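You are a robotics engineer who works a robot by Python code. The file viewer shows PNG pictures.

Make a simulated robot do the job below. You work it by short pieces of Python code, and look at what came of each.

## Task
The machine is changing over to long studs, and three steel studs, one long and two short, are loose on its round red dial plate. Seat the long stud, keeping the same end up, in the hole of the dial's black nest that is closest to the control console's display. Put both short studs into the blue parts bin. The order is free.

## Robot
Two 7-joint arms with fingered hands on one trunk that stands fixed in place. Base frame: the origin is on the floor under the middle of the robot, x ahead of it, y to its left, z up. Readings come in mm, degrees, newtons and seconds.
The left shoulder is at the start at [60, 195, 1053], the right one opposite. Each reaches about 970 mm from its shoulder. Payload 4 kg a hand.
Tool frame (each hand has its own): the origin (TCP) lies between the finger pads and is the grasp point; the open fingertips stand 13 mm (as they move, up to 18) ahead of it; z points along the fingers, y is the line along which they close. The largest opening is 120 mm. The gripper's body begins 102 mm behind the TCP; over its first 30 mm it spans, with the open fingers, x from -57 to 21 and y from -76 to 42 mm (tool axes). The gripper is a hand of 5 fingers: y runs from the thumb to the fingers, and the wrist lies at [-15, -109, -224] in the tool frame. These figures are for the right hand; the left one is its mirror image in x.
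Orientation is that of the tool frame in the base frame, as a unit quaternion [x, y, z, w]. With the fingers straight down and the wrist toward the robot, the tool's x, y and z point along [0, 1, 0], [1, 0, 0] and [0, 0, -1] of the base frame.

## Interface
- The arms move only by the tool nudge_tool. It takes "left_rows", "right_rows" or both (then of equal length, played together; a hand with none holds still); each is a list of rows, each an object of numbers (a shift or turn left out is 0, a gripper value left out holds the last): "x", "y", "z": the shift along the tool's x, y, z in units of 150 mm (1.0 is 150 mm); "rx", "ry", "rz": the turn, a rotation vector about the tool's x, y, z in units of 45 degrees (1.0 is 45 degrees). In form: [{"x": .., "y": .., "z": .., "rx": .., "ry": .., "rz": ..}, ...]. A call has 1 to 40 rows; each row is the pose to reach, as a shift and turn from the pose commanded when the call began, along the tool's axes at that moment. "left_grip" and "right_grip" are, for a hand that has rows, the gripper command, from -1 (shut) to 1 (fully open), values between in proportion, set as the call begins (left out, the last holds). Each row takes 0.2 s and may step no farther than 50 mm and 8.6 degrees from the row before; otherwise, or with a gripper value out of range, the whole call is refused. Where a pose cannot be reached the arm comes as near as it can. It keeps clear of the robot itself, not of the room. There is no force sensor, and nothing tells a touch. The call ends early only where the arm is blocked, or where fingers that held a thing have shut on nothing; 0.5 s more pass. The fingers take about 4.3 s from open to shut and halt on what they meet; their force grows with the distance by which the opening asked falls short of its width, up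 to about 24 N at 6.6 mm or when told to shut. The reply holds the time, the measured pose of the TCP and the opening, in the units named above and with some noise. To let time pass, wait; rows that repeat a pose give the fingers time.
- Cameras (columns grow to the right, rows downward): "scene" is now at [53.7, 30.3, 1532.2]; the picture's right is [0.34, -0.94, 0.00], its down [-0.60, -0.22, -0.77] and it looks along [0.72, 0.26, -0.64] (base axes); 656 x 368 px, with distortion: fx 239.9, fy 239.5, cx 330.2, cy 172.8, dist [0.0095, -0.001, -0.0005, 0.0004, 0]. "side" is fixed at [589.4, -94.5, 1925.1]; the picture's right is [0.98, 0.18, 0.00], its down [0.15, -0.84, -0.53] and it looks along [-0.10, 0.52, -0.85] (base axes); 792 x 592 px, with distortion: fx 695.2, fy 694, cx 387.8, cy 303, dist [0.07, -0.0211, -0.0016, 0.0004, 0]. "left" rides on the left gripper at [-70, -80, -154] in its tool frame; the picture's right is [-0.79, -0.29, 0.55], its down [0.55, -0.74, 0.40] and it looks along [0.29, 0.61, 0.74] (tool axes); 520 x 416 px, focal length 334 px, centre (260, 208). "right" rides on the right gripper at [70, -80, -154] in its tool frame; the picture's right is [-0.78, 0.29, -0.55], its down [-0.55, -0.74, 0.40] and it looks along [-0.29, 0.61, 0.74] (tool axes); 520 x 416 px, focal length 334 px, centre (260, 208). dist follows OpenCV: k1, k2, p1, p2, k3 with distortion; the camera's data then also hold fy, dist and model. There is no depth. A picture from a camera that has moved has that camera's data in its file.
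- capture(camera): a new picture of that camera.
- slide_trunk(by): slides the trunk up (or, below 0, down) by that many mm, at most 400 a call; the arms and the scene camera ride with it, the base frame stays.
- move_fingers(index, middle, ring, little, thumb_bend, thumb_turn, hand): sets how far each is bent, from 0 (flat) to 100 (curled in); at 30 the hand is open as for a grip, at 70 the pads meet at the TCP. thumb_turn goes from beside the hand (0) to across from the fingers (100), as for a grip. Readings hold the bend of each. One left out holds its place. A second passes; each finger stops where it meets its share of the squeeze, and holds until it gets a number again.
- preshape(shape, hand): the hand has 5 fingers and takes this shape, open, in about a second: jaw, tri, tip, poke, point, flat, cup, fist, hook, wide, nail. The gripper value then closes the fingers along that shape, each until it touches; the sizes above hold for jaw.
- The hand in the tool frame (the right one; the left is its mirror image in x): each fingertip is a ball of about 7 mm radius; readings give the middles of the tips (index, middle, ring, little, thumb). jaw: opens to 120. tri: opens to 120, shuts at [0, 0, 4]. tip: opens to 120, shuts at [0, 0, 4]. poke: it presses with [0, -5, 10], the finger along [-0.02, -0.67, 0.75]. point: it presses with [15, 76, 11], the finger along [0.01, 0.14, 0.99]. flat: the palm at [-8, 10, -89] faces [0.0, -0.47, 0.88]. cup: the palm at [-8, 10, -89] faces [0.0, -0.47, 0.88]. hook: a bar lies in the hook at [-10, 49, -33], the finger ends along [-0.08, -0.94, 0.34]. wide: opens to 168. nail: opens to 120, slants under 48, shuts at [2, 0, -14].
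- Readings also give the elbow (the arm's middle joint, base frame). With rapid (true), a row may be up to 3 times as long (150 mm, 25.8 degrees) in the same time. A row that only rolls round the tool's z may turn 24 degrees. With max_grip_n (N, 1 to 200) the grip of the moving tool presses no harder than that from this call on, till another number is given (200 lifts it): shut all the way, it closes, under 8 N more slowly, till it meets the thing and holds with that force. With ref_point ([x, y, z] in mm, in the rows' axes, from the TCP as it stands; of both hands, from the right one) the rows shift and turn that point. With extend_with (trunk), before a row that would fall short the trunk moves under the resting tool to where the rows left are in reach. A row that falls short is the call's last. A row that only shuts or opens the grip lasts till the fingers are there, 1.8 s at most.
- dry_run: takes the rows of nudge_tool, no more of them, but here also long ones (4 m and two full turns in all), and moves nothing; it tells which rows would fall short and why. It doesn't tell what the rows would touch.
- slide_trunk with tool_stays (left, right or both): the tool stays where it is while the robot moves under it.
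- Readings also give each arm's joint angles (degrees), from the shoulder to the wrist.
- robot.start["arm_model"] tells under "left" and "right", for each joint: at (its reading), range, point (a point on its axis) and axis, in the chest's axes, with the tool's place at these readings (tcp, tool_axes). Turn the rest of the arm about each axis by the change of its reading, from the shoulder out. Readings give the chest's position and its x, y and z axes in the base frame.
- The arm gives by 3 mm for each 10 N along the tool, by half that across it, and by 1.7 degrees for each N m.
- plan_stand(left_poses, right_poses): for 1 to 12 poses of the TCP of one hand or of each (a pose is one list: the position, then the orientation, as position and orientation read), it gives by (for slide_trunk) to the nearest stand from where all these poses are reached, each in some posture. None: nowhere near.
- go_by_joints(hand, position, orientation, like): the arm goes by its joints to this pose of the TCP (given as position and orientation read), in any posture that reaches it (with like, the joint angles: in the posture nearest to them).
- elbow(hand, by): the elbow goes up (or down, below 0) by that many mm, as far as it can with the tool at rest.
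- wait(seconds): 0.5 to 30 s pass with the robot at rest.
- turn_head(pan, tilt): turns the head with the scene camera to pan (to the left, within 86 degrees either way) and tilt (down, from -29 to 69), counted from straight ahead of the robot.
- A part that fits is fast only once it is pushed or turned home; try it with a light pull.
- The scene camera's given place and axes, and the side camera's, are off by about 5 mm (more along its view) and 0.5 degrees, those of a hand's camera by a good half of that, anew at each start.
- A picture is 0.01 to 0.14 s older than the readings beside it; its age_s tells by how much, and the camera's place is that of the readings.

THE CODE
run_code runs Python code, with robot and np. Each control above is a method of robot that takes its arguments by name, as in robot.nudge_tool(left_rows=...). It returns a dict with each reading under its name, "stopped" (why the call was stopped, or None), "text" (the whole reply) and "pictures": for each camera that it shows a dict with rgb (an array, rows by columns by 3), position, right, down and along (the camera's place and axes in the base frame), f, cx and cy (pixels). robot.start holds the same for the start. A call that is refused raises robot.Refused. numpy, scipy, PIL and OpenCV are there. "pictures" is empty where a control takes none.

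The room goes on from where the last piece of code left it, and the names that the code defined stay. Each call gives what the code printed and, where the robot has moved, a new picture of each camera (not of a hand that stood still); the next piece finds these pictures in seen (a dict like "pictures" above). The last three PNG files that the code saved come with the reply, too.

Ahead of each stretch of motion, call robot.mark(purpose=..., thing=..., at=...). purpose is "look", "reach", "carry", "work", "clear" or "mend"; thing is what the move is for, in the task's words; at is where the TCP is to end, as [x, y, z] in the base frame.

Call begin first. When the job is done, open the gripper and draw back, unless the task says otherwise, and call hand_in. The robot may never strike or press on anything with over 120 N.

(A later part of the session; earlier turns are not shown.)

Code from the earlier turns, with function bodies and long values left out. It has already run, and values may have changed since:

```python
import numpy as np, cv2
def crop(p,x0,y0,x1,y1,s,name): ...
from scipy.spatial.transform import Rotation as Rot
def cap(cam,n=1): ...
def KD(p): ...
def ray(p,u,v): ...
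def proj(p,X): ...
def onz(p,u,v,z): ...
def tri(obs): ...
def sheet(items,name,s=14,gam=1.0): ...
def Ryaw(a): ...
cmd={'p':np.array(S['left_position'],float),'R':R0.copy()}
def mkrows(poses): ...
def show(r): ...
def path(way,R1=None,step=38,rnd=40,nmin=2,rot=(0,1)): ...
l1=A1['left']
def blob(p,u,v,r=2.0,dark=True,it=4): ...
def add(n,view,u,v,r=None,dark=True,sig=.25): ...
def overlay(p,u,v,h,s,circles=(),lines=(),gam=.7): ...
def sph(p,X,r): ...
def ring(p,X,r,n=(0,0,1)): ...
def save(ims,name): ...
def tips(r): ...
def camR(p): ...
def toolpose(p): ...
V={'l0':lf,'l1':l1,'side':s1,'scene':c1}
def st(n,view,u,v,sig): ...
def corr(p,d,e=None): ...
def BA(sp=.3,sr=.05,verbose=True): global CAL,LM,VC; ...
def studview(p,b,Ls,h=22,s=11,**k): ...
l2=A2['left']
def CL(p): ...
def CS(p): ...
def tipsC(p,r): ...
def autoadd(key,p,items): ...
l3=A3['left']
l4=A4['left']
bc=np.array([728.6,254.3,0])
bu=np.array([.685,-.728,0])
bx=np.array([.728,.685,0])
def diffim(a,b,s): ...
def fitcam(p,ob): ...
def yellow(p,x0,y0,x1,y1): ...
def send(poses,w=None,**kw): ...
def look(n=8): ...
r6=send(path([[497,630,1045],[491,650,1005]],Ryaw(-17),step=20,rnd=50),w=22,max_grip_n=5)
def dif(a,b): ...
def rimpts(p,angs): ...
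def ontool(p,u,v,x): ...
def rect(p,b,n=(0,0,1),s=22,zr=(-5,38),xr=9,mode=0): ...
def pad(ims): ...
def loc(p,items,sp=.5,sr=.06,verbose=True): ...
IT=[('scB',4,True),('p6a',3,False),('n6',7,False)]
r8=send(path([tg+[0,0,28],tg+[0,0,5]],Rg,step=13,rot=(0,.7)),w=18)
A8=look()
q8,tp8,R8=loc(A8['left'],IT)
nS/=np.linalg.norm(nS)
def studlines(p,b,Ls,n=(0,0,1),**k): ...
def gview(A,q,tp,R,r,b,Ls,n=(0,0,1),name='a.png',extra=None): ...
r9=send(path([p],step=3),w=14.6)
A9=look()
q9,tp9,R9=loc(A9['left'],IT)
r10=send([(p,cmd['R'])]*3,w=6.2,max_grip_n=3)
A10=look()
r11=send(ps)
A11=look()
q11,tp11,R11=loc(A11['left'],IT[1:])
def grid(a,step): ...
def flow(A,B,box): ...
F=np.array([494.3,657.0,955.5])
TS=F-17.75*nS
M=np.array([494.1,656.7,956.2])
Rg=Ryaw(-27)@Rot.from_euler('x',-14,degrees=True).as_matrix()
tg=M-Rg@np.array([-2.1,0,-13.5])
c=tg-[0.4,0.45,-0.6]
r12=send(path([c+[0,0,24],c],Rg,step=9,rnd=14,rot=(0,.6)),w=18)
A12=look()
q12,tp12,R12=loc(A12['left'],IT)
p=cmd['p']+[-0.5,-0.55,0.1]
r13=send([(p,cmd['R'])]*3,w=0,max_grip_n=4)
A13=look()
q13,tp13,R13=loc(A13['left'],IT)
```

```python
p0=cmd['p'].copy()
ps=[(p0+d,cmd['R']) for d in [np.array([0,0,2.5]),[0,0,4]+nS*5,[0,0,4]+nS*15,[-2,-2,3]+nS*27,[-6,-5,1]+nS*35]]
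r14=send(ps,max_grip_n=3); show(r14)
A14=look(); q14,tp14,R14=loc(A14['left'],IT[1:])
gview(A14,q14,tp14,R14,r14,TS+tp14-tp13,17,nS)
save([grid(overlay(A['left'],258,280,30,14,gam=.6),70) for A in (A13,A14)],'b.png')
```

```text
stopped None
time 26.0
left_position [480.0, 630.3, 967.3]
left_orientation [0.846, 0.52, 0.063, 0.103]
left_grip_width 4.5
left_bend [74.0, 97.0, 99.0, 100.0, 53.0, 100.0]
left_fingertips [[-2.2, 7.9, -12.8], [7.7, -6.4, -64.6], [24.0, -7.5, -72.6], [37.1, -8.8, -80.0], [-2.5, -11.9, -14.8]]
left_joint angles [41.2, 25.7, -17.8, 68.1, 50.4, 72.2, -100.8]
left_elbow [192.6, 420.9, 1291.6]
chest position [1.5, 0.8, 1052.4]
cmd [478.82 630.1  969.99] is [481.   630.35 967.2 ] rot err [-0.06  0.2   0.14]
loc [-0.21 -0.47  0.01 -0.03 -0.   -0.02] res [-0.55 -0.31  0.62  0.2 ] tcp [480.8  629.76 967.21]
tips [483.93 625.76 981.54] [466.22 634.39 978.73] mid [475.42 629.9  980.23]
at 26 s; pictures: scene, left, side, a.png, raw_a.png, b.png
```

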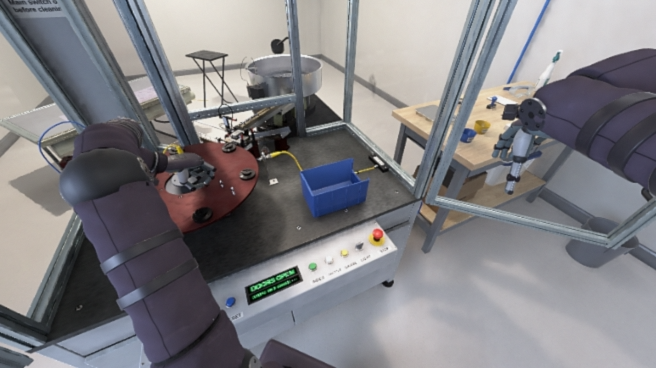

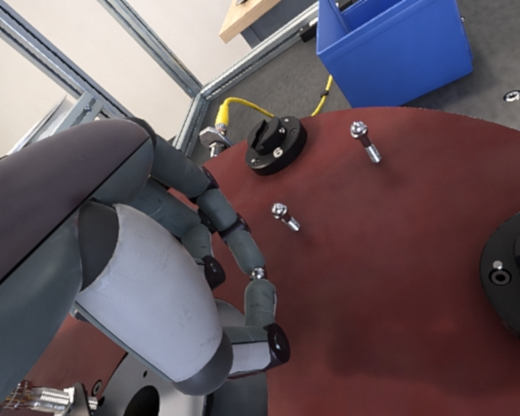

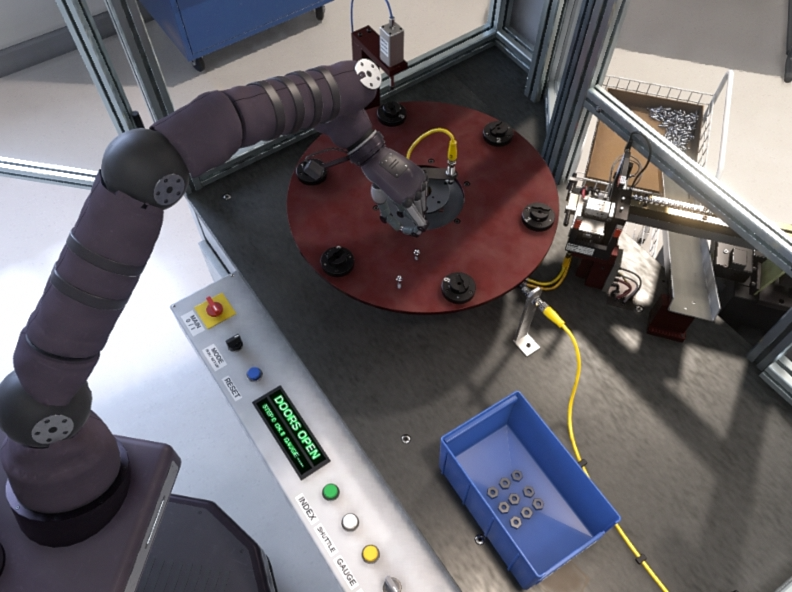

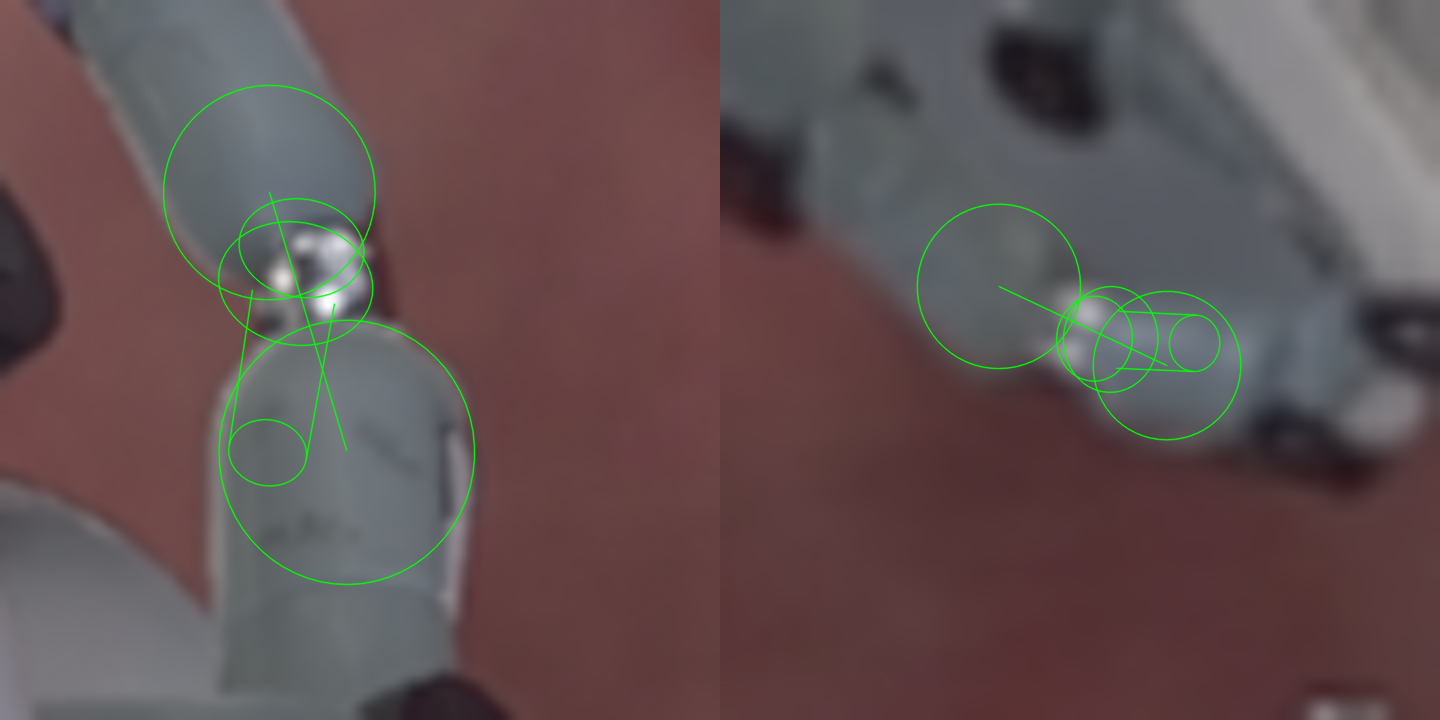

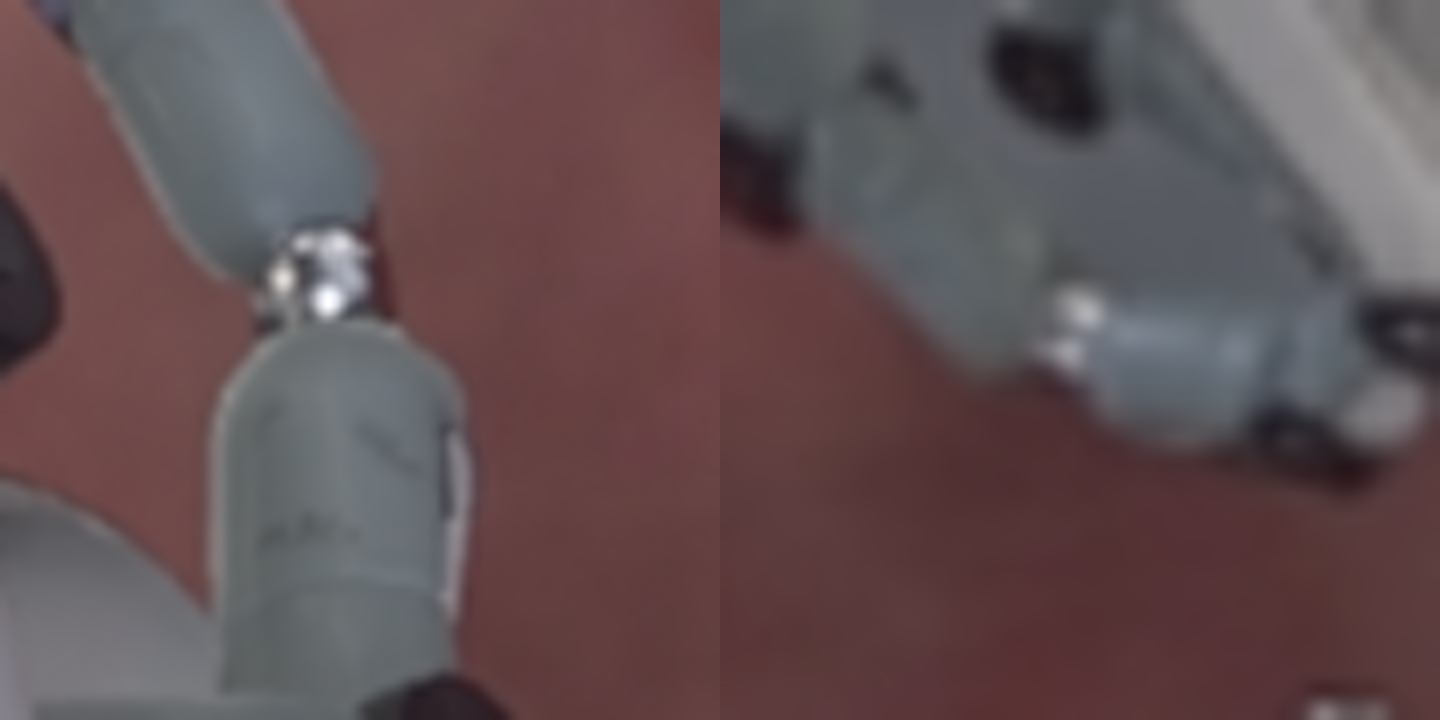

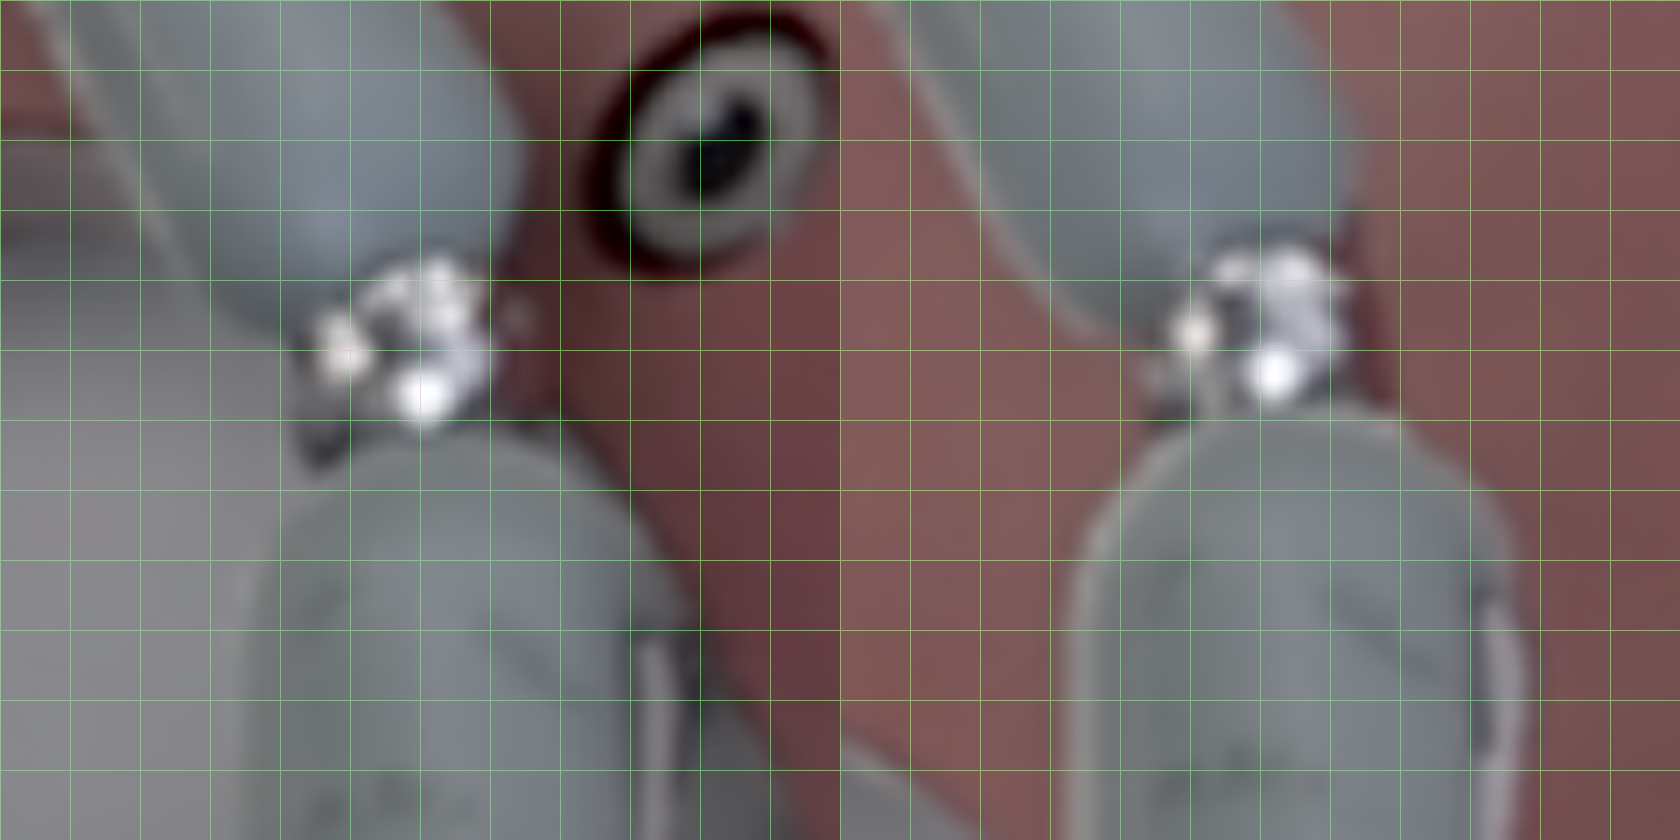

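```python
p0=cmd['p'].copy(); d=np.array([-16,-14,-7.])
r15=send([(p0+d*k,cmd['R']) for k in (.3,.75,1)],max_grip_n=1.5); show(r15)
A15=look(); q15,tp15,R15=loc(A15['left'],IT[1:])
gview(A15,q15,tp15,R15,r15,TS+tp15-tp13,17,nS)
save([grid(overlay(A['left'],258,280,20,14,gam=.6),70) for A in (A13,A14,A15)],'b.png')
for A in (A13,A14,A15): print(blob(A['left'],258.7,277.2,2.5,False))
```

```text
stopped None
time 27.2
left_position [463.8, 615.6, 961.4]
left_orientation [0.846, 0.52, 0.062, 0.103]
left_grip_width 4.5
left_bend [74.0, 95.0, 97.0, 98.0, 53.0, 100.0]
left_fingertips [[-2.2, 7.9, -12.8], [7.6, -7.2, -60.6], [24.2, -9.0, -70.5], [36.3, -10.2, -76.5], [-1.3, -12.7, -14.0]]
left_joint angles [41.0, 22.7, -18.1, 74.0, 50.5, 70.5, -103.5]
left_elbow [183.2, 416.3, 1301.8]
chest position [1.5, 0.8, 1052.4]
cmd [462.82 616.1  962.99] is [463.64 616.4  961.55] rot err [-0.13  0.17  0.28]
loc [-0.26 -0.22 -0.09 -0.02  0.01 -0.02] res [-0.15 -0.5   0.23  0.46] tcp [463.37 616.1  961.44]
tips [466.5  612.12 975.77] [448.79 622.03 971.98] mid [457.99 616.9  973.97]
(258.4210480117484, 278.1589472948411)
(259.1128099650354, 276.53499588360717)
(259.46732032448773, 277.1520609084118)
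at 27 s; pictures: scene, left, side, a.png, raw_a.png, b.png
```

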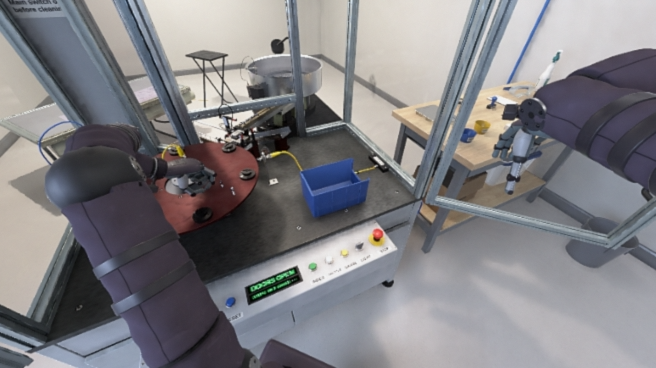

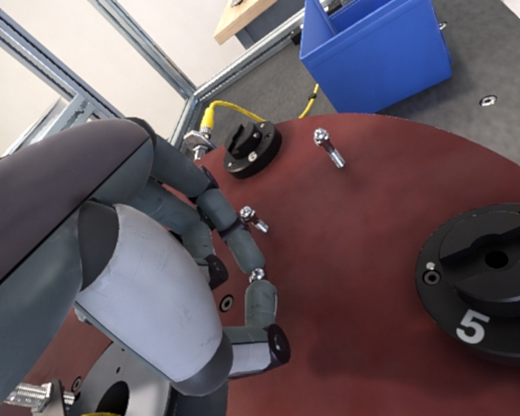

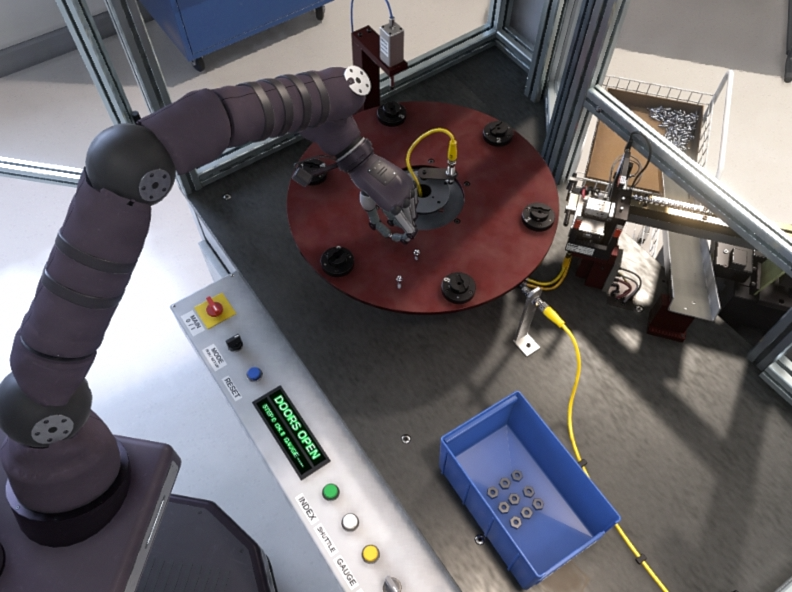

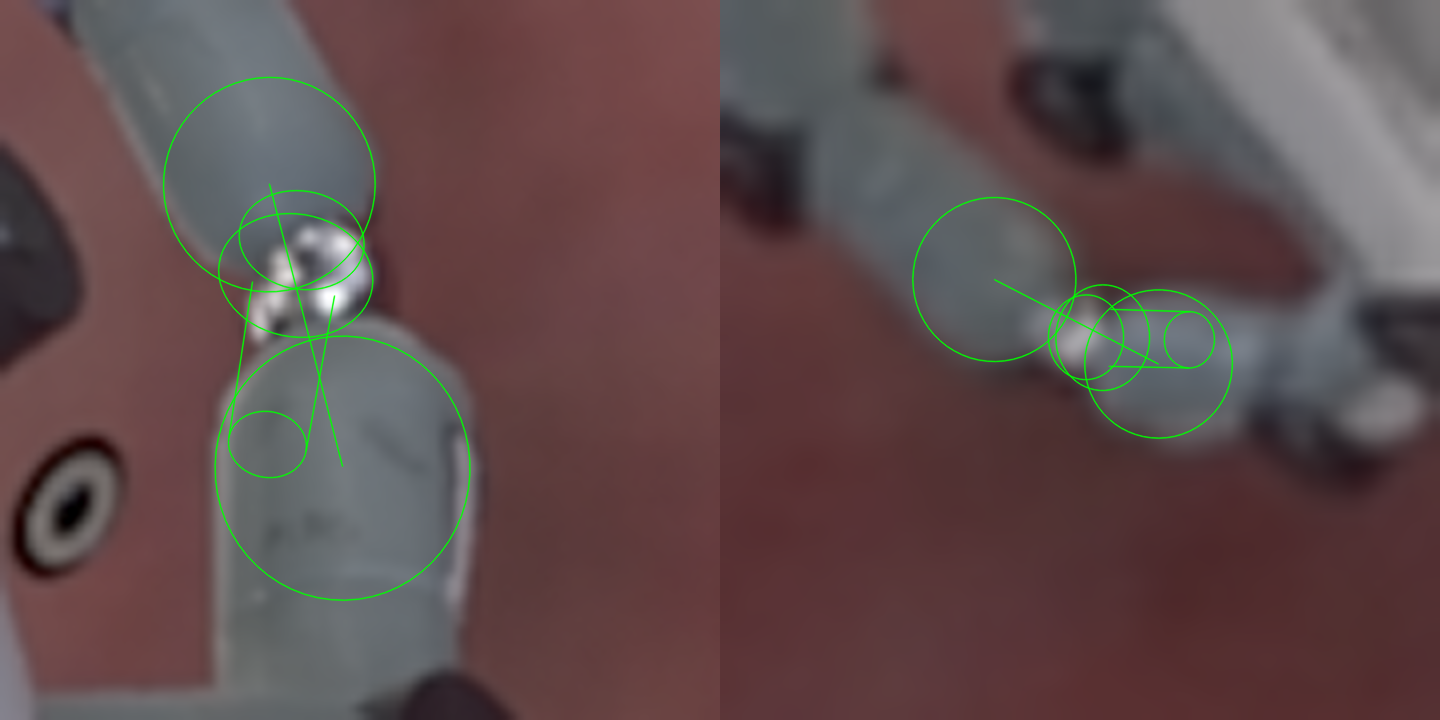

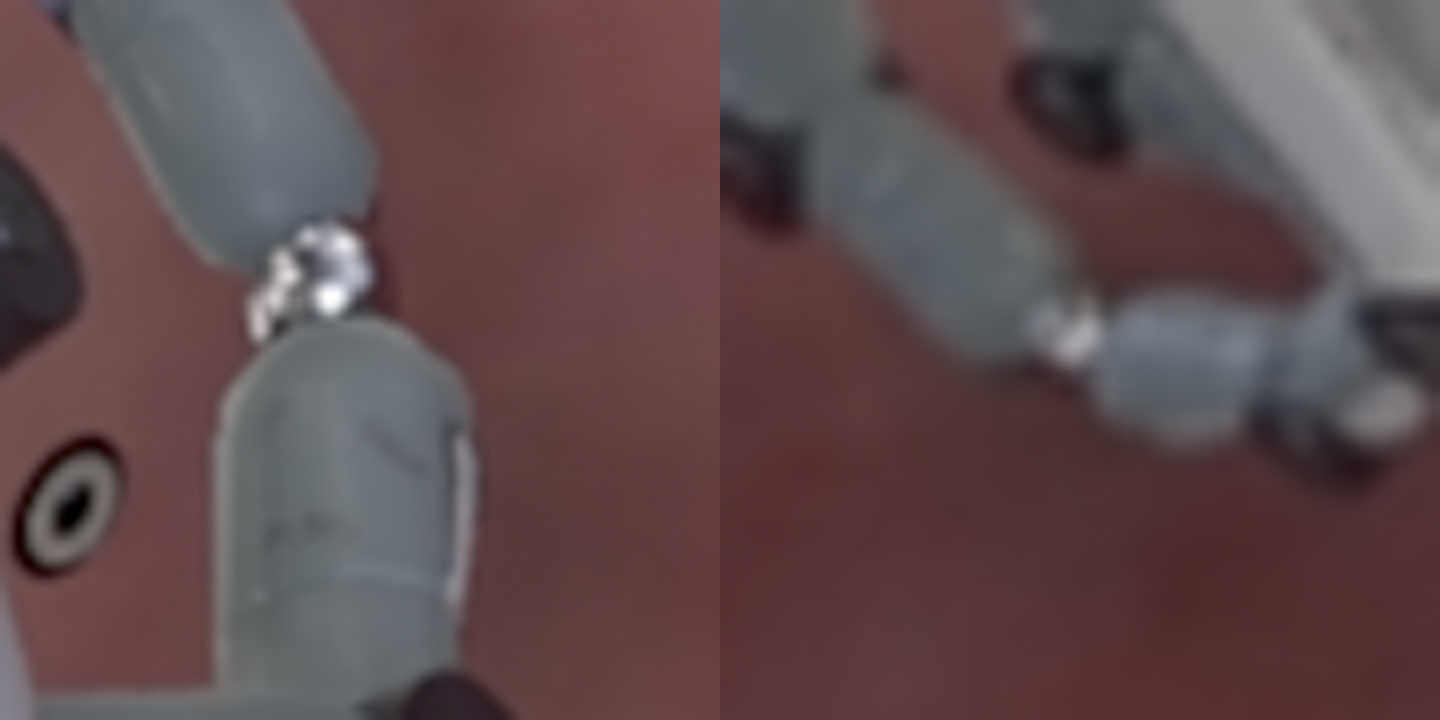

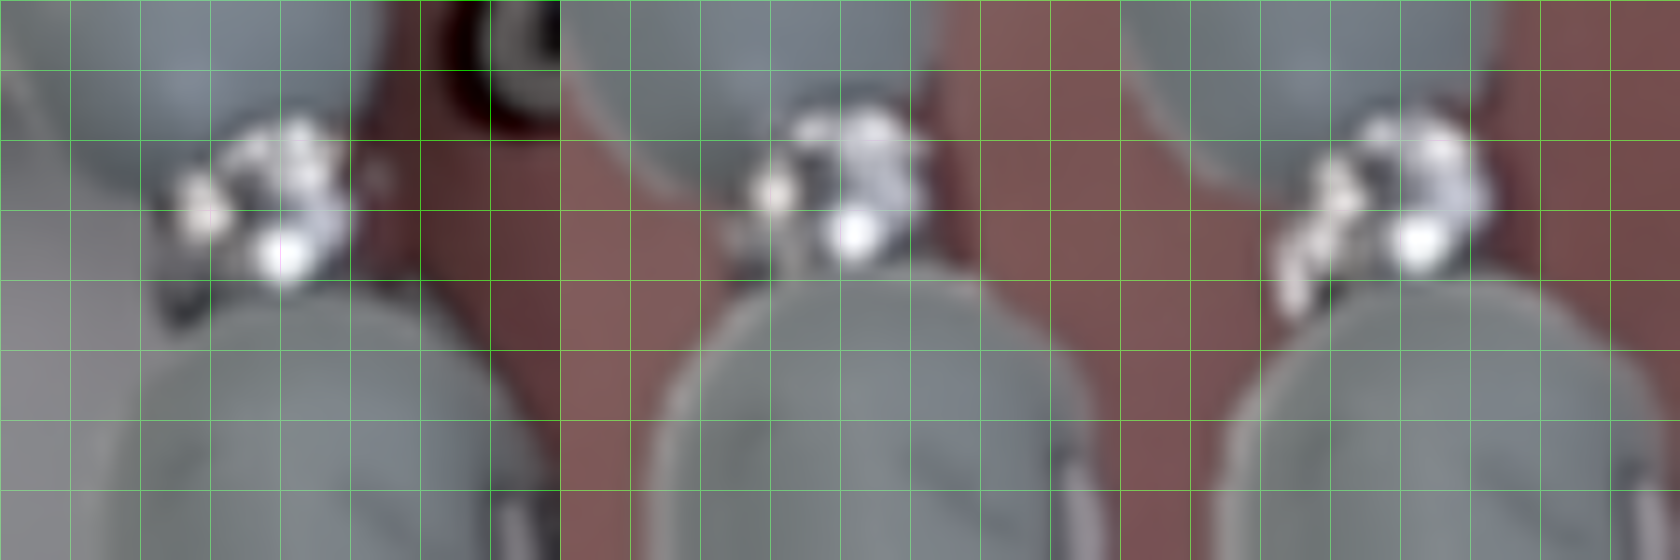

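```python
d1=bc+39*bu-4*bx
robot.mark(purpose='carry',thing='short stud',at=[float(d1[0]),float(d1[1]),823.])
ps=path([cmd['p']+[0,-4,62],d1+[0,0,1012],d1+[0,0,823]],Ryaw(-46.7),step=46,rnd=75,rot=(0.06,.68))
print(len(ps)); print(np.array([p for p,R in ps]))
dr=robot.dry_run(left_rows=mkrows(ps)); print(dr['text'])
if 'every row is in reach' in dr['text']:
    r16=send(ps); show(r16)
    A16=look(4)
    save([overlay(A16['left'],280,280,90,4),overlay(A16['side'],530,500,90,4)],'a.png')
    save([grid(overlay(A['left'],258,280,20,14,gam=.6),70) for A in (A15,A16)],'b.png')
```

```text
21
[[ 462.82  615.83  967.14]
 [ 462.82  615.03  979.61]
 [ 465.33  610.36  999.48]
 [ 478.28  591.8  1016.89]
 [ 500.04  562.13 1022.95]
 [ 525.97  527.28 1022.16]
 [ 552.06  492.24 1020.99]
 [ 578.16  457.19 1019.82]
 [ 604.25  422.15 1018.65]
 [ 630.34  387.11 1017.48]
 [ 656.43  352.06 1016.3 ]
 [ 682.53  317.02 1015.13]
 [ 708.62  281.98 1013.92]
 [ 733.69  248.31 1003.41]
 [ 749.56  226.99  970.02]
 [ 752.4   223.17  927.06]
 [ 752.4   223.17  889.6 ]
 [ 752.4   223.17  860.46]
 [ 752.4   223.17  839.65]
 [ 752.4   223.17  827.16]
 [ 752.4   223.17  823.  ]]
every row is in reach
left fingertips at the last pose, as now bent (base frame): [[757.0, 217.0, 835.0], [754.0, 234.0, 883.0], [764.0, 247.0, 892.0], [773.0, 257.0, 899.0], [743.0, 233.0, 836.0]]
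stopped None
time 32.3
left_position [753.1, 222.2, 823.6]
left_orientation [0.929, 0.369, -0.002, 0.0]
left_grip_width 4.5
left_bend [74.0, 95.0, 97.0, 98.0, 53.0, 100.0]
left_fingertips [[-2.2, 7.9, -12.8], [8.1, -7.2, -60.6], [23.7, -9.1, -69.5], [36.3, -10.2, -76.5], [-1.3, -12.7, -14.0]]
left_joint angles [0.9, 55.4, -7.2, 60.1, 23.1, 42.7, -69.0]
left_elbow [369.0, 263.0, 1204.3]
chest position [2.5, 0.2, 1051.0]
cmd [752.4  223.17 823.  ] is [755.63 221.45 822.16] rot err [ 0.03  0.13 -0.03]
at 32 s; pictures: scene, left, side, a.png, b.png
```

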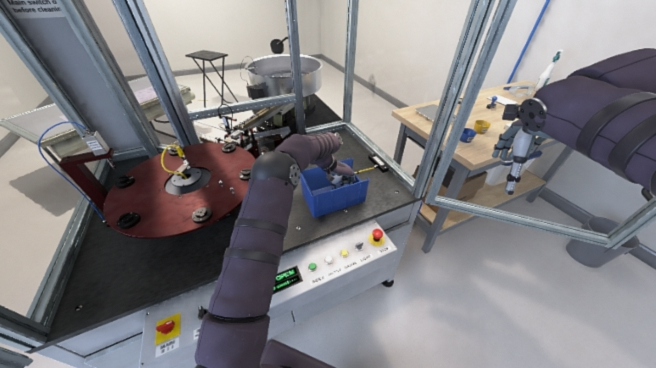

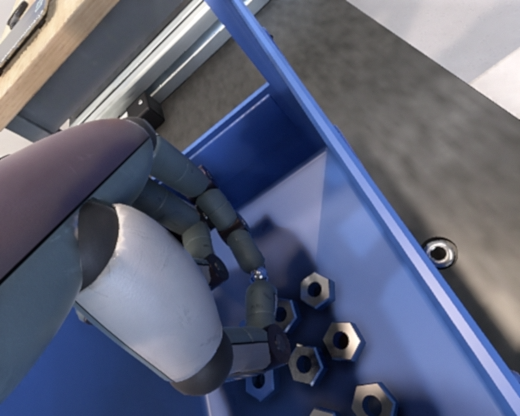

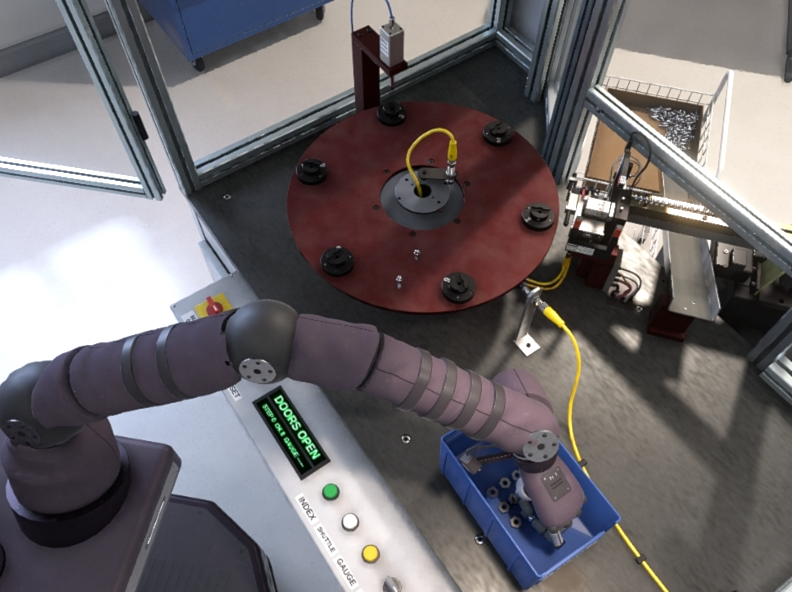

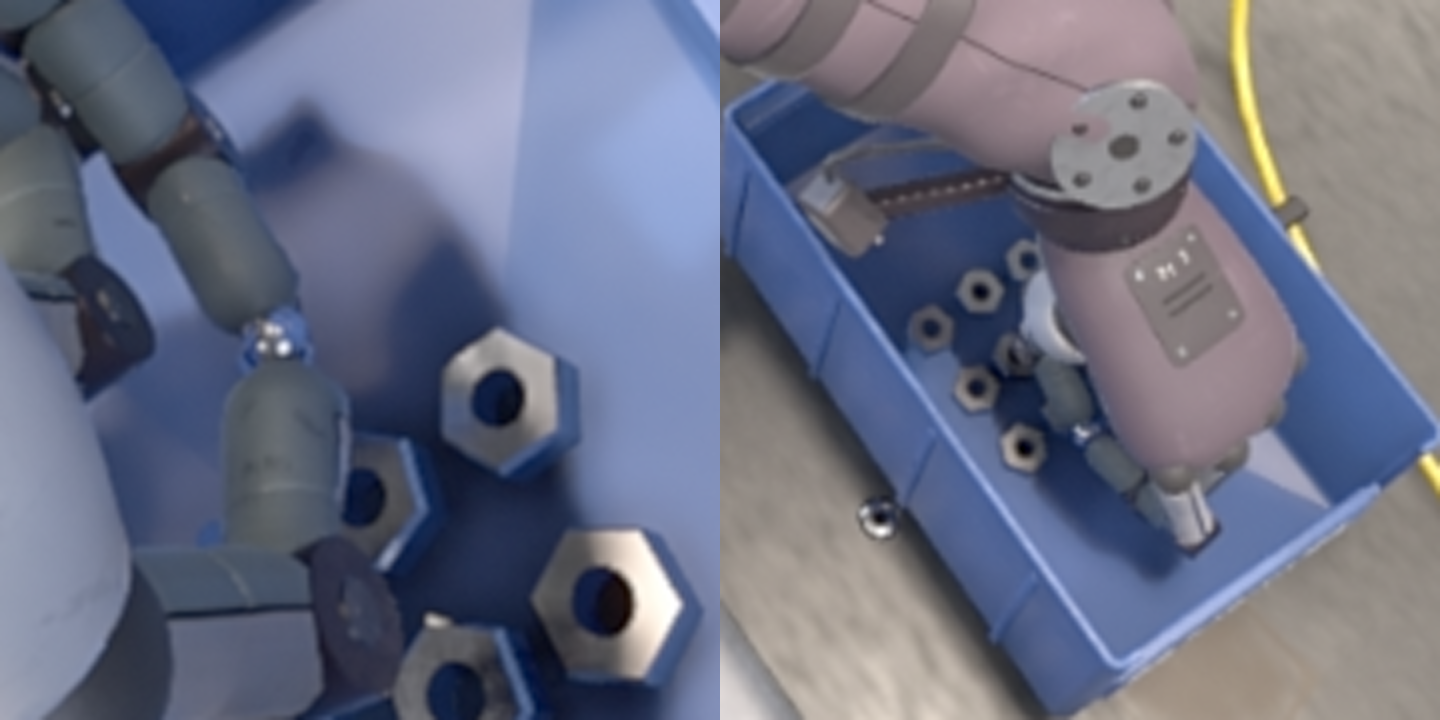

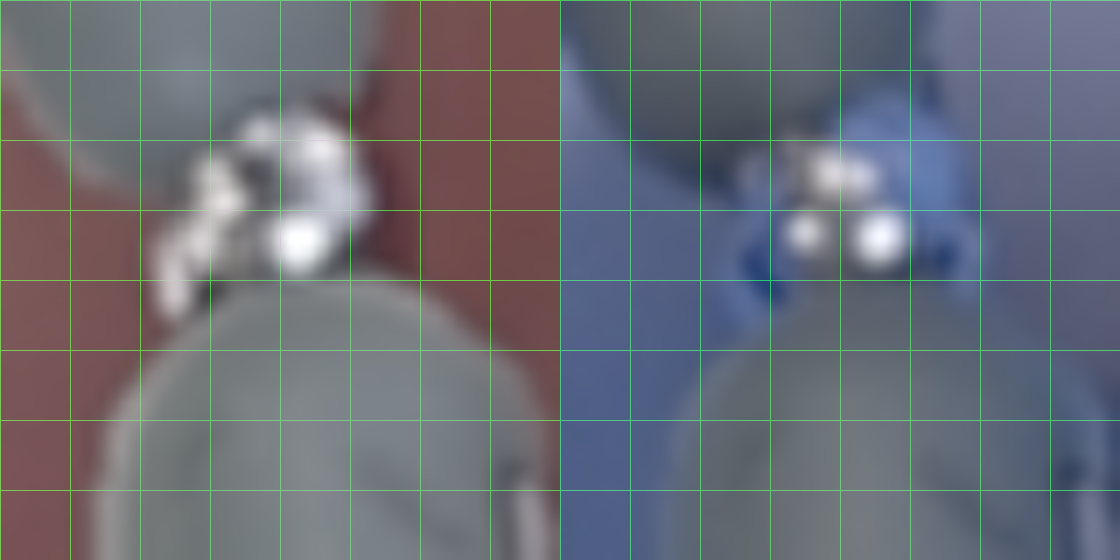

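```python
p0=cmd['p'].copy(); top=p0+[0,0,165]-12*bu
robot.mark(purpose='clear',thing='short stud',at=[float(x) for x in top.round()])
r17=send([(p0,cmd['R'])]+path([p0+[0,0,60]-6*bu,top],step=44),w=15); show(r17)
A17=look(4)
save([overlay(A17['left'],360,300,90,4),overlay(A17['side'],530,500,90,4)],'a.png')
```

```text
stopped None
time 35.0
left_position [744.0, 235.7, 985.8]
left_orientation [0.929, 0.369, -0.002, 0.0]
left_grip_width 15.0
left_bend [72.0, 93.0, 95.0, 96.0, 53.0, 100.0]
left_fingertips [[-1.0, 15.2, -12.4], [8.8, -7.6, -55.5], [23.7, -9.6, -66.0], [37.7, -10.9, -73.2], [-0.6, -16.3, -14.0]]
left_joint angles [-4.1, 43.9, -8.9, 55.9, 17.5, 57.0, -58.7]
left_elbow [332.1, 260.4, 1270.2]
chest position [2.4, 0.2, 1051.0]
cmd [744.18 231.9  988.  ] is [745.78 236.16 986.66] rot err [0.   0.18 0.01]
at 35 s; pictures: scene, left, side, a.png
```

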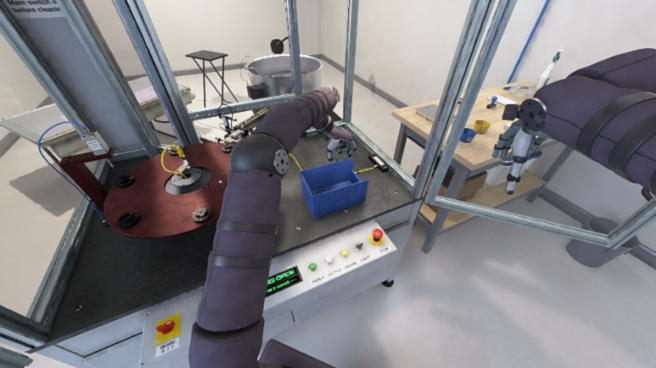

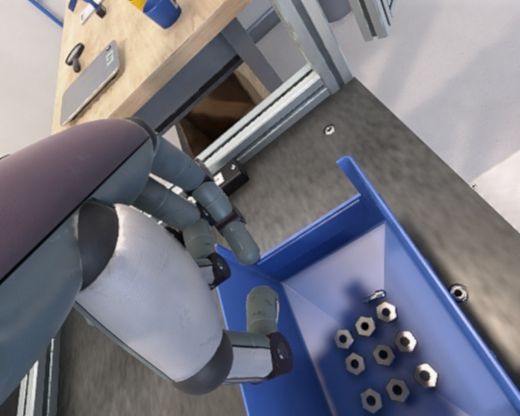

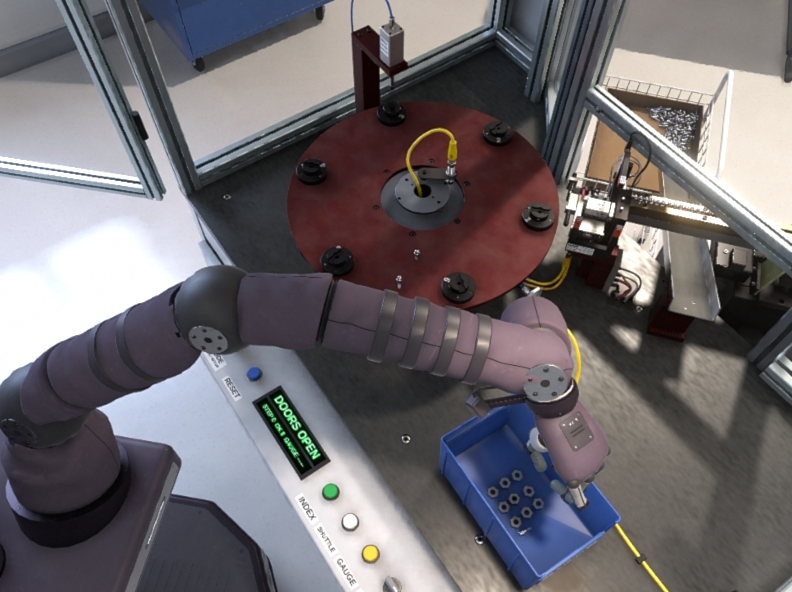

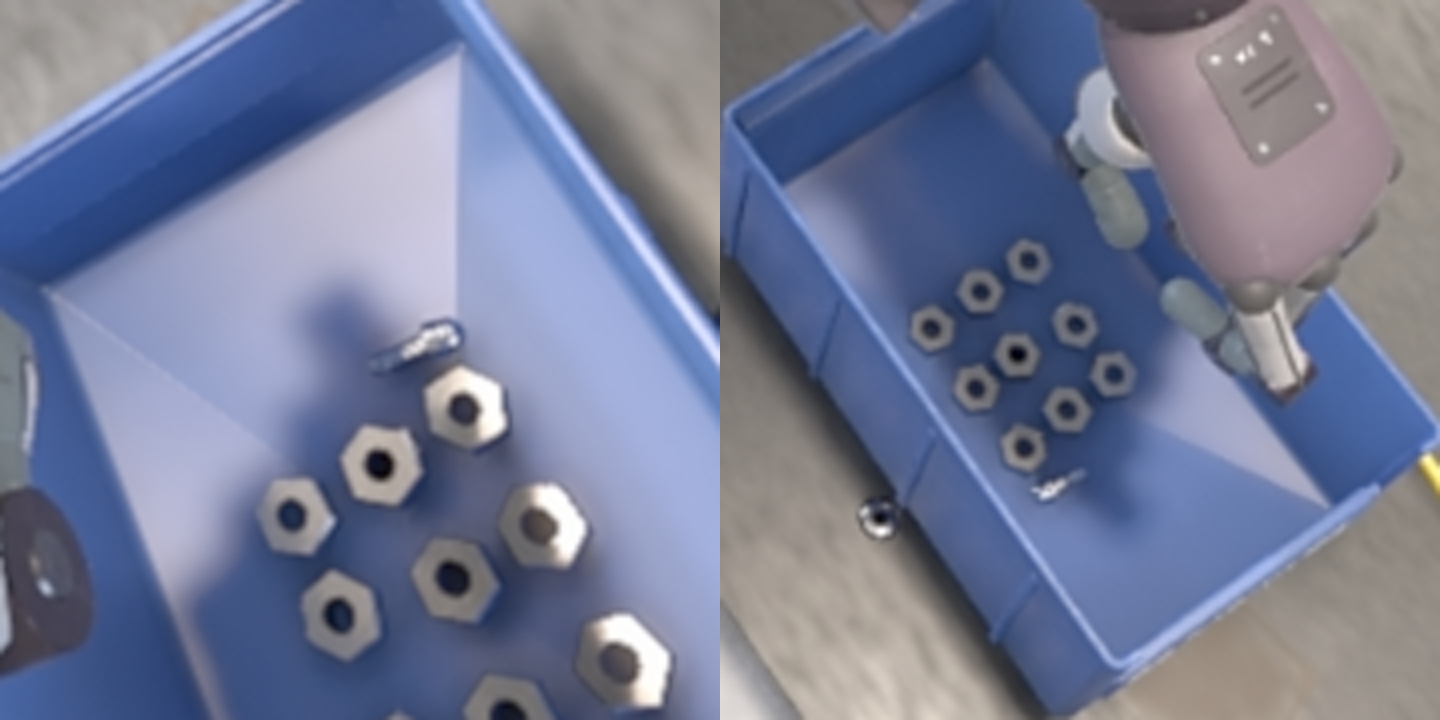

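```python
def thread(p,b,ht,n=(0,0,1),s=20,thr=18):
    n=np.array(n,float); b=np.array(b,float); m=b+n*ht/2; d=m-p['position']; d/=np.linalg.norm(d); e=np.cross(d,n); e/=np.linalg.norm(e); w=np.cross(e,d); c=w@n; sn=np.sqrt(1-c*c)
    xs=np.arange(-7,7,1/s); zs=np.arange(-ht*c/2-5,ht*c/2+1.5,1/s); X,Z=np.meshgrid(xs,zs)
    uv=proj(p,m+X.reshape(-1,1)*e+Z.reshape(-1,1)*w).reshape(*X.shape,2).astype(np.float32)-.5
    a=cv2.remap(p['rgbf'][...,1].astype(np.float32),uv[...,0],uv[...,1],cv2.INTER_CUBIC)
    pr=a[np.abs(zs+.3)<ht*c/2-1.2].mean(0); bg=np.median(np.r_[pr[:30],pr[-30:]]); k=np.nonzero(pr>bg+thr)[0]; x0=(xs[k[0]]+xs[k[-1]])/2; wd=xs[k[-1]]-xs[k[0]]
    pv=a[:,np.abs(xs-x0)<.8].mean(1); k=np.nonzero(pv>(bg+np.percentile(pv,70))/2)[0]; z0=(zs[k[0]]+zs[k[-1]])/2+2.5*sn; ln=(zs[k[-1]]-zs[k[0]])/c
    return proj(p,m+x0*e+z0*w)[0],np.round([x0,z0,wd,ln],2)
NV={'l3':(l3,CL(l3)),'l4':(l4,CL(l4)),'l8':(A8['left'],q8),'l9':(A9['left'],q9),'l11':(A11['left'],q11),'l12':(A12['left'],q12),'l14':(A14['left'],q14),'l15':(A15['left'],q15),'l17':(A17['left'],CL(A17['left'])),'l16':(A16['left'],CL(A16['left']))}
ITS={'l3':[('hole',10,1),('scB',3,1),('scC',2.2,1),('nsA',3.5,1),('nsB',3.5,1),('pinA',5,0)],'l4':[('hole',9,1),('scB',3,1),('scC',2.2,1),('nsA',3.5,1),('nsB',3.5,1),('pinA',5,0),('n6',7,0),('p6a',3,0)],
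 'l8':IT,'l9':IT,'l12':IT,'l11':IT[1:],'l14':IT[1:],'l15':IT+[('hole',17,1)],'l17':[('nut1',6,1),('nut2',6,1)],'l16':[('nut2',10,1)]}
for k,(p,q) in NV.items():
    if k=='l16': continue
    V[k]=p
    for n,r,dk in ITS[k]:
        u,v=proj(q,LM[n])[0]; uv=blob(p,u,v,r,bool(dk),it=8); st(n,k,*uv,.25 if n not in('n6','p6a','pinA','nut1','nut2') else .6); print(k,n,np.round(np.array(uv)-[u,v],1),end='; ')
    print()
for k in ['l1','l2','l6','l3','l4','l8','l9','l11','l12','l14','l15']:
    q=NV[k][1] if k in NV else VC[k]
    for n,b,ht in [('Lm','Lb',14),('S1m','S1b',9.8)]:
        if (k,n)==('l15','S1m'): continue
        uv,inf=thread(q,LM[b],ht); st(n,k,*uv,.3); print(k,n,inf)
st('nsC','l1',*blob(l1,418+13.6,162+39.8,3),.25); st('nsC','l2',*blob(l2,375+155/8,105+477/8,3),.25)
st('nsC','l11',*blob(V['l11'],510,290,5),.25); st('nsC','l14',*blob(V['l14'],500,277,5),.25); st('nsC','l15',*blob(V['l15'],431,277,4.5),.25)
BA(sp=.8,sr=.06)
```

```text
l3 hole [-0.1 -1.4]; l3 scB [ 0.5 -0.3]; l3 scC [ 0.8 -0.4]; l3 nsA [-0.5 -0.9]; l3 nsB [-0.2 -1.3]; l3 pinA [-0.7 -2.7]; 
l4 hole [-0.4  0.7]; l4 scB [-0.4  0.5]; l4 scC [-0.1  0.4]; l4 nsA [-0.5  0.9]; l4 nsB [-0.7  0.8]; l4 pinA [-0.5  0.9]; l4 n6 [-0.6  0.4]; l4 p6a [-0.   1.1]; 
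l8 scB [-0.  0.]; l8 p6a [0.4 0.2]; l8 n6 [-0.3 -0.1]; 
l9 scB [0.1 0.1]; l9 p6a [0.2 0.2]; l9 n6 [-0.4 -0.3]; 
l11 p6a [0.3 0.2]; l11 n6 [-0.3 -0.2]; 
l12 scB [0.1 0.1]; l12 p6a [0.3 0.3]; l12 n6 [-0.6 -0.4]; 
l14 p6a [0.6 0.3]; l14 n6 [-0.6 -0.2]; 
l15 scB [1.1 0.4]; l15 p6a [0.1 0.5]; l15 n6 [-0.2 -0.5]; l15 hole [ 3.8 -3. ]; 
l17 nut1 [-1.9  2.4]; l17 nut2 [-2.3  2.3]; 
l1 Lm [ 0.22 -0.05  6.45 14.23]
l1 S1m [-0.15  0.02  6.3   9.87]
l2 Lm [ 0.27 -0.28  5.95 13.62]
l2 S1m [-0.   -0.18  5.9   9.25]
l6 Lm [ 0.72  0.12  5.65 14.36]
l6 S1m [ 0.15 -0.17  5.9  10.67]
l3 Lm [ 0.4  -0.16  6.1  13.64]
l3 S1m [ 0.42 -0.07  5.85  9.52]
l4 Lm [ 0.22 -0.44  5.75 13.78]
l4 S1m [-0.4  -0.11  5.9  10.46]
l8 Lm [ 0.5   0.1   5.6  13.74]
l8 S1m [0.25 0.09 5.8  9.61]
l9 Lm [ 0.52  0.04  5.65 13.5 ]
l9 S1m [ 0.35 -0.03  5.5   9.73]
l11 Lm [ 0.37  0.05  5.85 13.77]
l11 S1m [ 0.3   0.01  5.7  10.09]
l12 Lm [ 0.3   0.17  5.6  13.24]
l12 S1m [0.22 0.2  5.95 9.52]
l14 Lm [ 0.45 -0.01  5.7  13.61]
l14 S1m [ 0.17 -0.12  5.95  9.81]
l15 Lm [ 1.07 -0.15  6.05 13.5 ]
cost 45.34966383574925 167 {'left': array([ 2.75, -0.11,  0.71,  0.02,  0.05,  0.43]), 'side': array([ 1.5 , -4.99, -2.13, -0.37, -0.31,  0.02]), 'z': np.float64(950.8738664145229)} [0.45 0.58 0.78 0.12 0.11 0.11 3.26 3.58 2.26 0.17 0.16 0.1 ] 0.7534234390917531
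[[ 0.32  0.17 -0.51 -0.    0.01 -0.01]
 [ 0.36 -0.59 -0.58 -0.    0.02  0.05]
 [-0.22 -0.22  0.44  0.   -0.    0.01]
 [ 0.26  0.85  0.1   0.02 -0.01  0.01]
 [-0.82  0.19  0.75  0.   -0.    0.02]
 [ 0.25 -0.69  0.04 -0.01  0.    0.06]
 [ 0.1  -0.11  0.16 -0.01 -0.01  0.01]
 [-0.15 -0.06 -0.39  0.    0.01 -0.  ]
 [-0.24  0.39  0.1   0.   -0.   -0.01]
 [-0.29 -0.15 -0.17  0.02  0.01 -0.03]
 [-0.13 -0.18  0.21  0.   -0.   -0.  ]
 [ 0.55  0.85 -0.24  0.02 -0.04 -0.14]
 [-0.1  -0.49 -0.01 -0.02  0.   -0.  ]]
hole [376.93 557.63 970.79] [0.51 0.44 0.81]
scA [417.4  689.69 950.9 ] [0.57 0.53 0.78]
scB [491.6  643.54 950.72] [0.57 0.43 0.75]
scC [564.61 685.86 950.84] [0.72 0.53 0.77]
pinA [357.96 545.08 961.9 ] [0.56 0.48 0.95]
nsA [379.91 535.87 961.26] [0.59 0.48 0.96]
nsB [356.51 566.26 961.18] [0.58 0.46 1.07]
Lb [488.97 529.47 950.94] [0.7  0.59 0.79]
S1b [508.06 591.95 951.  ] [0.78 0.64 0.8 ]
S2b [368.49 663.18 950.85] [0.67 0.7  0.8 ]
green [429.09 222.15 775.93] [1.04 0.92 2.43]
blue [241.82 409.25 776.95] [0.88 1.07 3.03]
screw [537.94 324.9  801.53] [0.88 0.81 1.96]
binA [701.24 386.53 928.41] [1.18 0.97 1.82]
nut1 [745.86 236.01 814.45] [1.17 0.88 2.08]
nut2 [724.51 253.83 815.09] [1.1  0.84 2.04]
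p6a [587.74 519.89 963.51] [0.75 0.54 0.83]
n6 [564.62 551.13 963.13] [0.72 0.49 0.82]
br [725.94 537.48 811.49] [1.13 1.01 1.83]
Lm [488.84 529.12 957.97] [0.58 0.46 0.8 ]
S1m [507.71 591.93 956.28] [0.64 0.42 0.8 ]
nsC [394.5  571.35 961.08] [0.57 0.44 0.94]
[('hole', 'l1', [np.float64(0.18), np.float64(-0.64)]), ('hole', 'l15', [np.float64(0.02), np.float64(0.62)]), ('scA', 'side', [np.float64(-0.13), np.float64(0.73)]), ('pinA', 'l3', [np.float64(0.23), np.float64(1.26)]), ('Lb', 'l1', [np.float64(0.49), np.float64(0.62)]), ('S1b', 'side', [np.float64(0.61), np.float64(-0.27)]), ('S1b', 'l0', [np.float64(0.62), np.float64(0.07)]), ('S1b', 'l1', [np.float64(0.49), np.float64(0.56)]), ('S2b', 'l1', [np.float64(0.61), np.float64(0.01)]), ('n6', 'l1', [np.float64(-0.31), np.float64(0.64)]), ('tip0', 'l1', [np.float64(0.15), np.float64(0.58)]), ('tip4', 'l1', [np.float64(0.27), np.float64(-0.79)])]
at 35 s; pictures: none, as the robot has not moved
```

```python
Rp=Ryaw(-22)@Rot.from_euler('y',12,degrees=True).as_matrix()@Rot.from_euler('x',-3.5,degrees=True).as_matrix()
PM=np.array([0.1,-0.1,4.6])
M=np.array([507.7,591.9,968.4]); tg=M-Rp@PM; print(tg, Rp.T@[0,0,-1])
robot.mark(purpose='reach',thing='second short stud',at=[float(x) for x in tg.round()])
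r=robot.preshape(shape='tip',hand='left')
c=tg-[0.5,0.8,-0.5]
ps=path([c+[0,0,72],c],Rp,step=38,rnd=55,rot=(0,.8))
print(len(ps)); print(np.array([p for p,R in ps]))
dr=robot.dry_run(left_rows=mkrows(ps)); print(dr['text'])
if 'every row is in reach' in dr['text']:
    r18=send(ps,w=24,max_grip_n=200); show(r18)
    A18=look(); q18,tp18,R18=loc(A18['left'],IT[1:],sp=.8); print('want',tg)
    gview(A18,q18,tp18,R18,r18,[507.7,591.9,950.9],17.5,extra=lambda p:[sph(p,M,.3)])
```

```text
[507.14 590.99 972.88] [-0.21 -0.06  0.98]
18
[[ 742.01  235.19  988.53]
 [ 735.48  245.03  990.1 ]
 [ 724.6   261.45  992.73]
 [ 709.36  284.42  996.41]
 [ 690.32  313.14 1001.01]
 [ 670.74  342.68 1005.74]
 [ 651.15  372.22 1010.47]
 [ 631.56  401.76 1015.2 ]
 [ 611.98  431.31 1019.93]
 [ 592.39  460.85 1024.66]
 [ 572.81  490.39 1029.39]
 [ 553.22  519.93 1034.12]
 [ 533.63  549.48 1038.71]
 [ 515.12  577.39 1032.21]
 [ 507.35  589.11 1009.05]
 [ 506.64  590.19  989.27]
 [ 506.64  590.19  977.35]
 [ 506.64  590.19  973.38]]
every row is in reach
left fingertips at the last pose, as now bent (base frame): [[569.0, 566.0, 971.0], [496.0, 592.0, 1028.0], [498.0, 605.0, 1041.0], [501.0, 616.0, 1051.0], [445.0, 616.0, 966.0]]
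stopped None
time 40.2
left_position [508.4, 593.3, 971.5]
left_orientation [0.826, 0.553, 0.102, -0.033]
left_grip_width 22.1
left_bend [62.0, 93.0, 95.0, 96.0, 63.0, 100.0]
left_fingertips [[0.4, 18.9, 4.6], [8.0, -6.8, -55.9], [24.2, -10.1, -65.2], [37.7, -10.9, -73.2], [-0.8, -20.3, 3.9]]
left_joint angles [22.8, 15.2, -21.2, 86.5, 35.0, 44.8, -93.2]
left_elbow [171.8, 367.9, 1343.9]
chest position [1.2, 0.0, 1052.6]
cmd [506.64 590.19 973.38] is [508.84 591.37 973.95] rot err [-0.14  0.17 -0.08]
loc [-0.22  1.14 -1.11  0.02  0.03  0.02] res [ 0.02  0.41  0.02 -0.25] tcp [508.53 592.61 972.81]
want [507.14 590.99 972.88]
tips [526.68 586.44 969.48] [490.06 600.38 967.67] mid [508.74 593.26 968.6 ]
at 40 s; pictures: scene, left, side, a.png, raw_a.png
```

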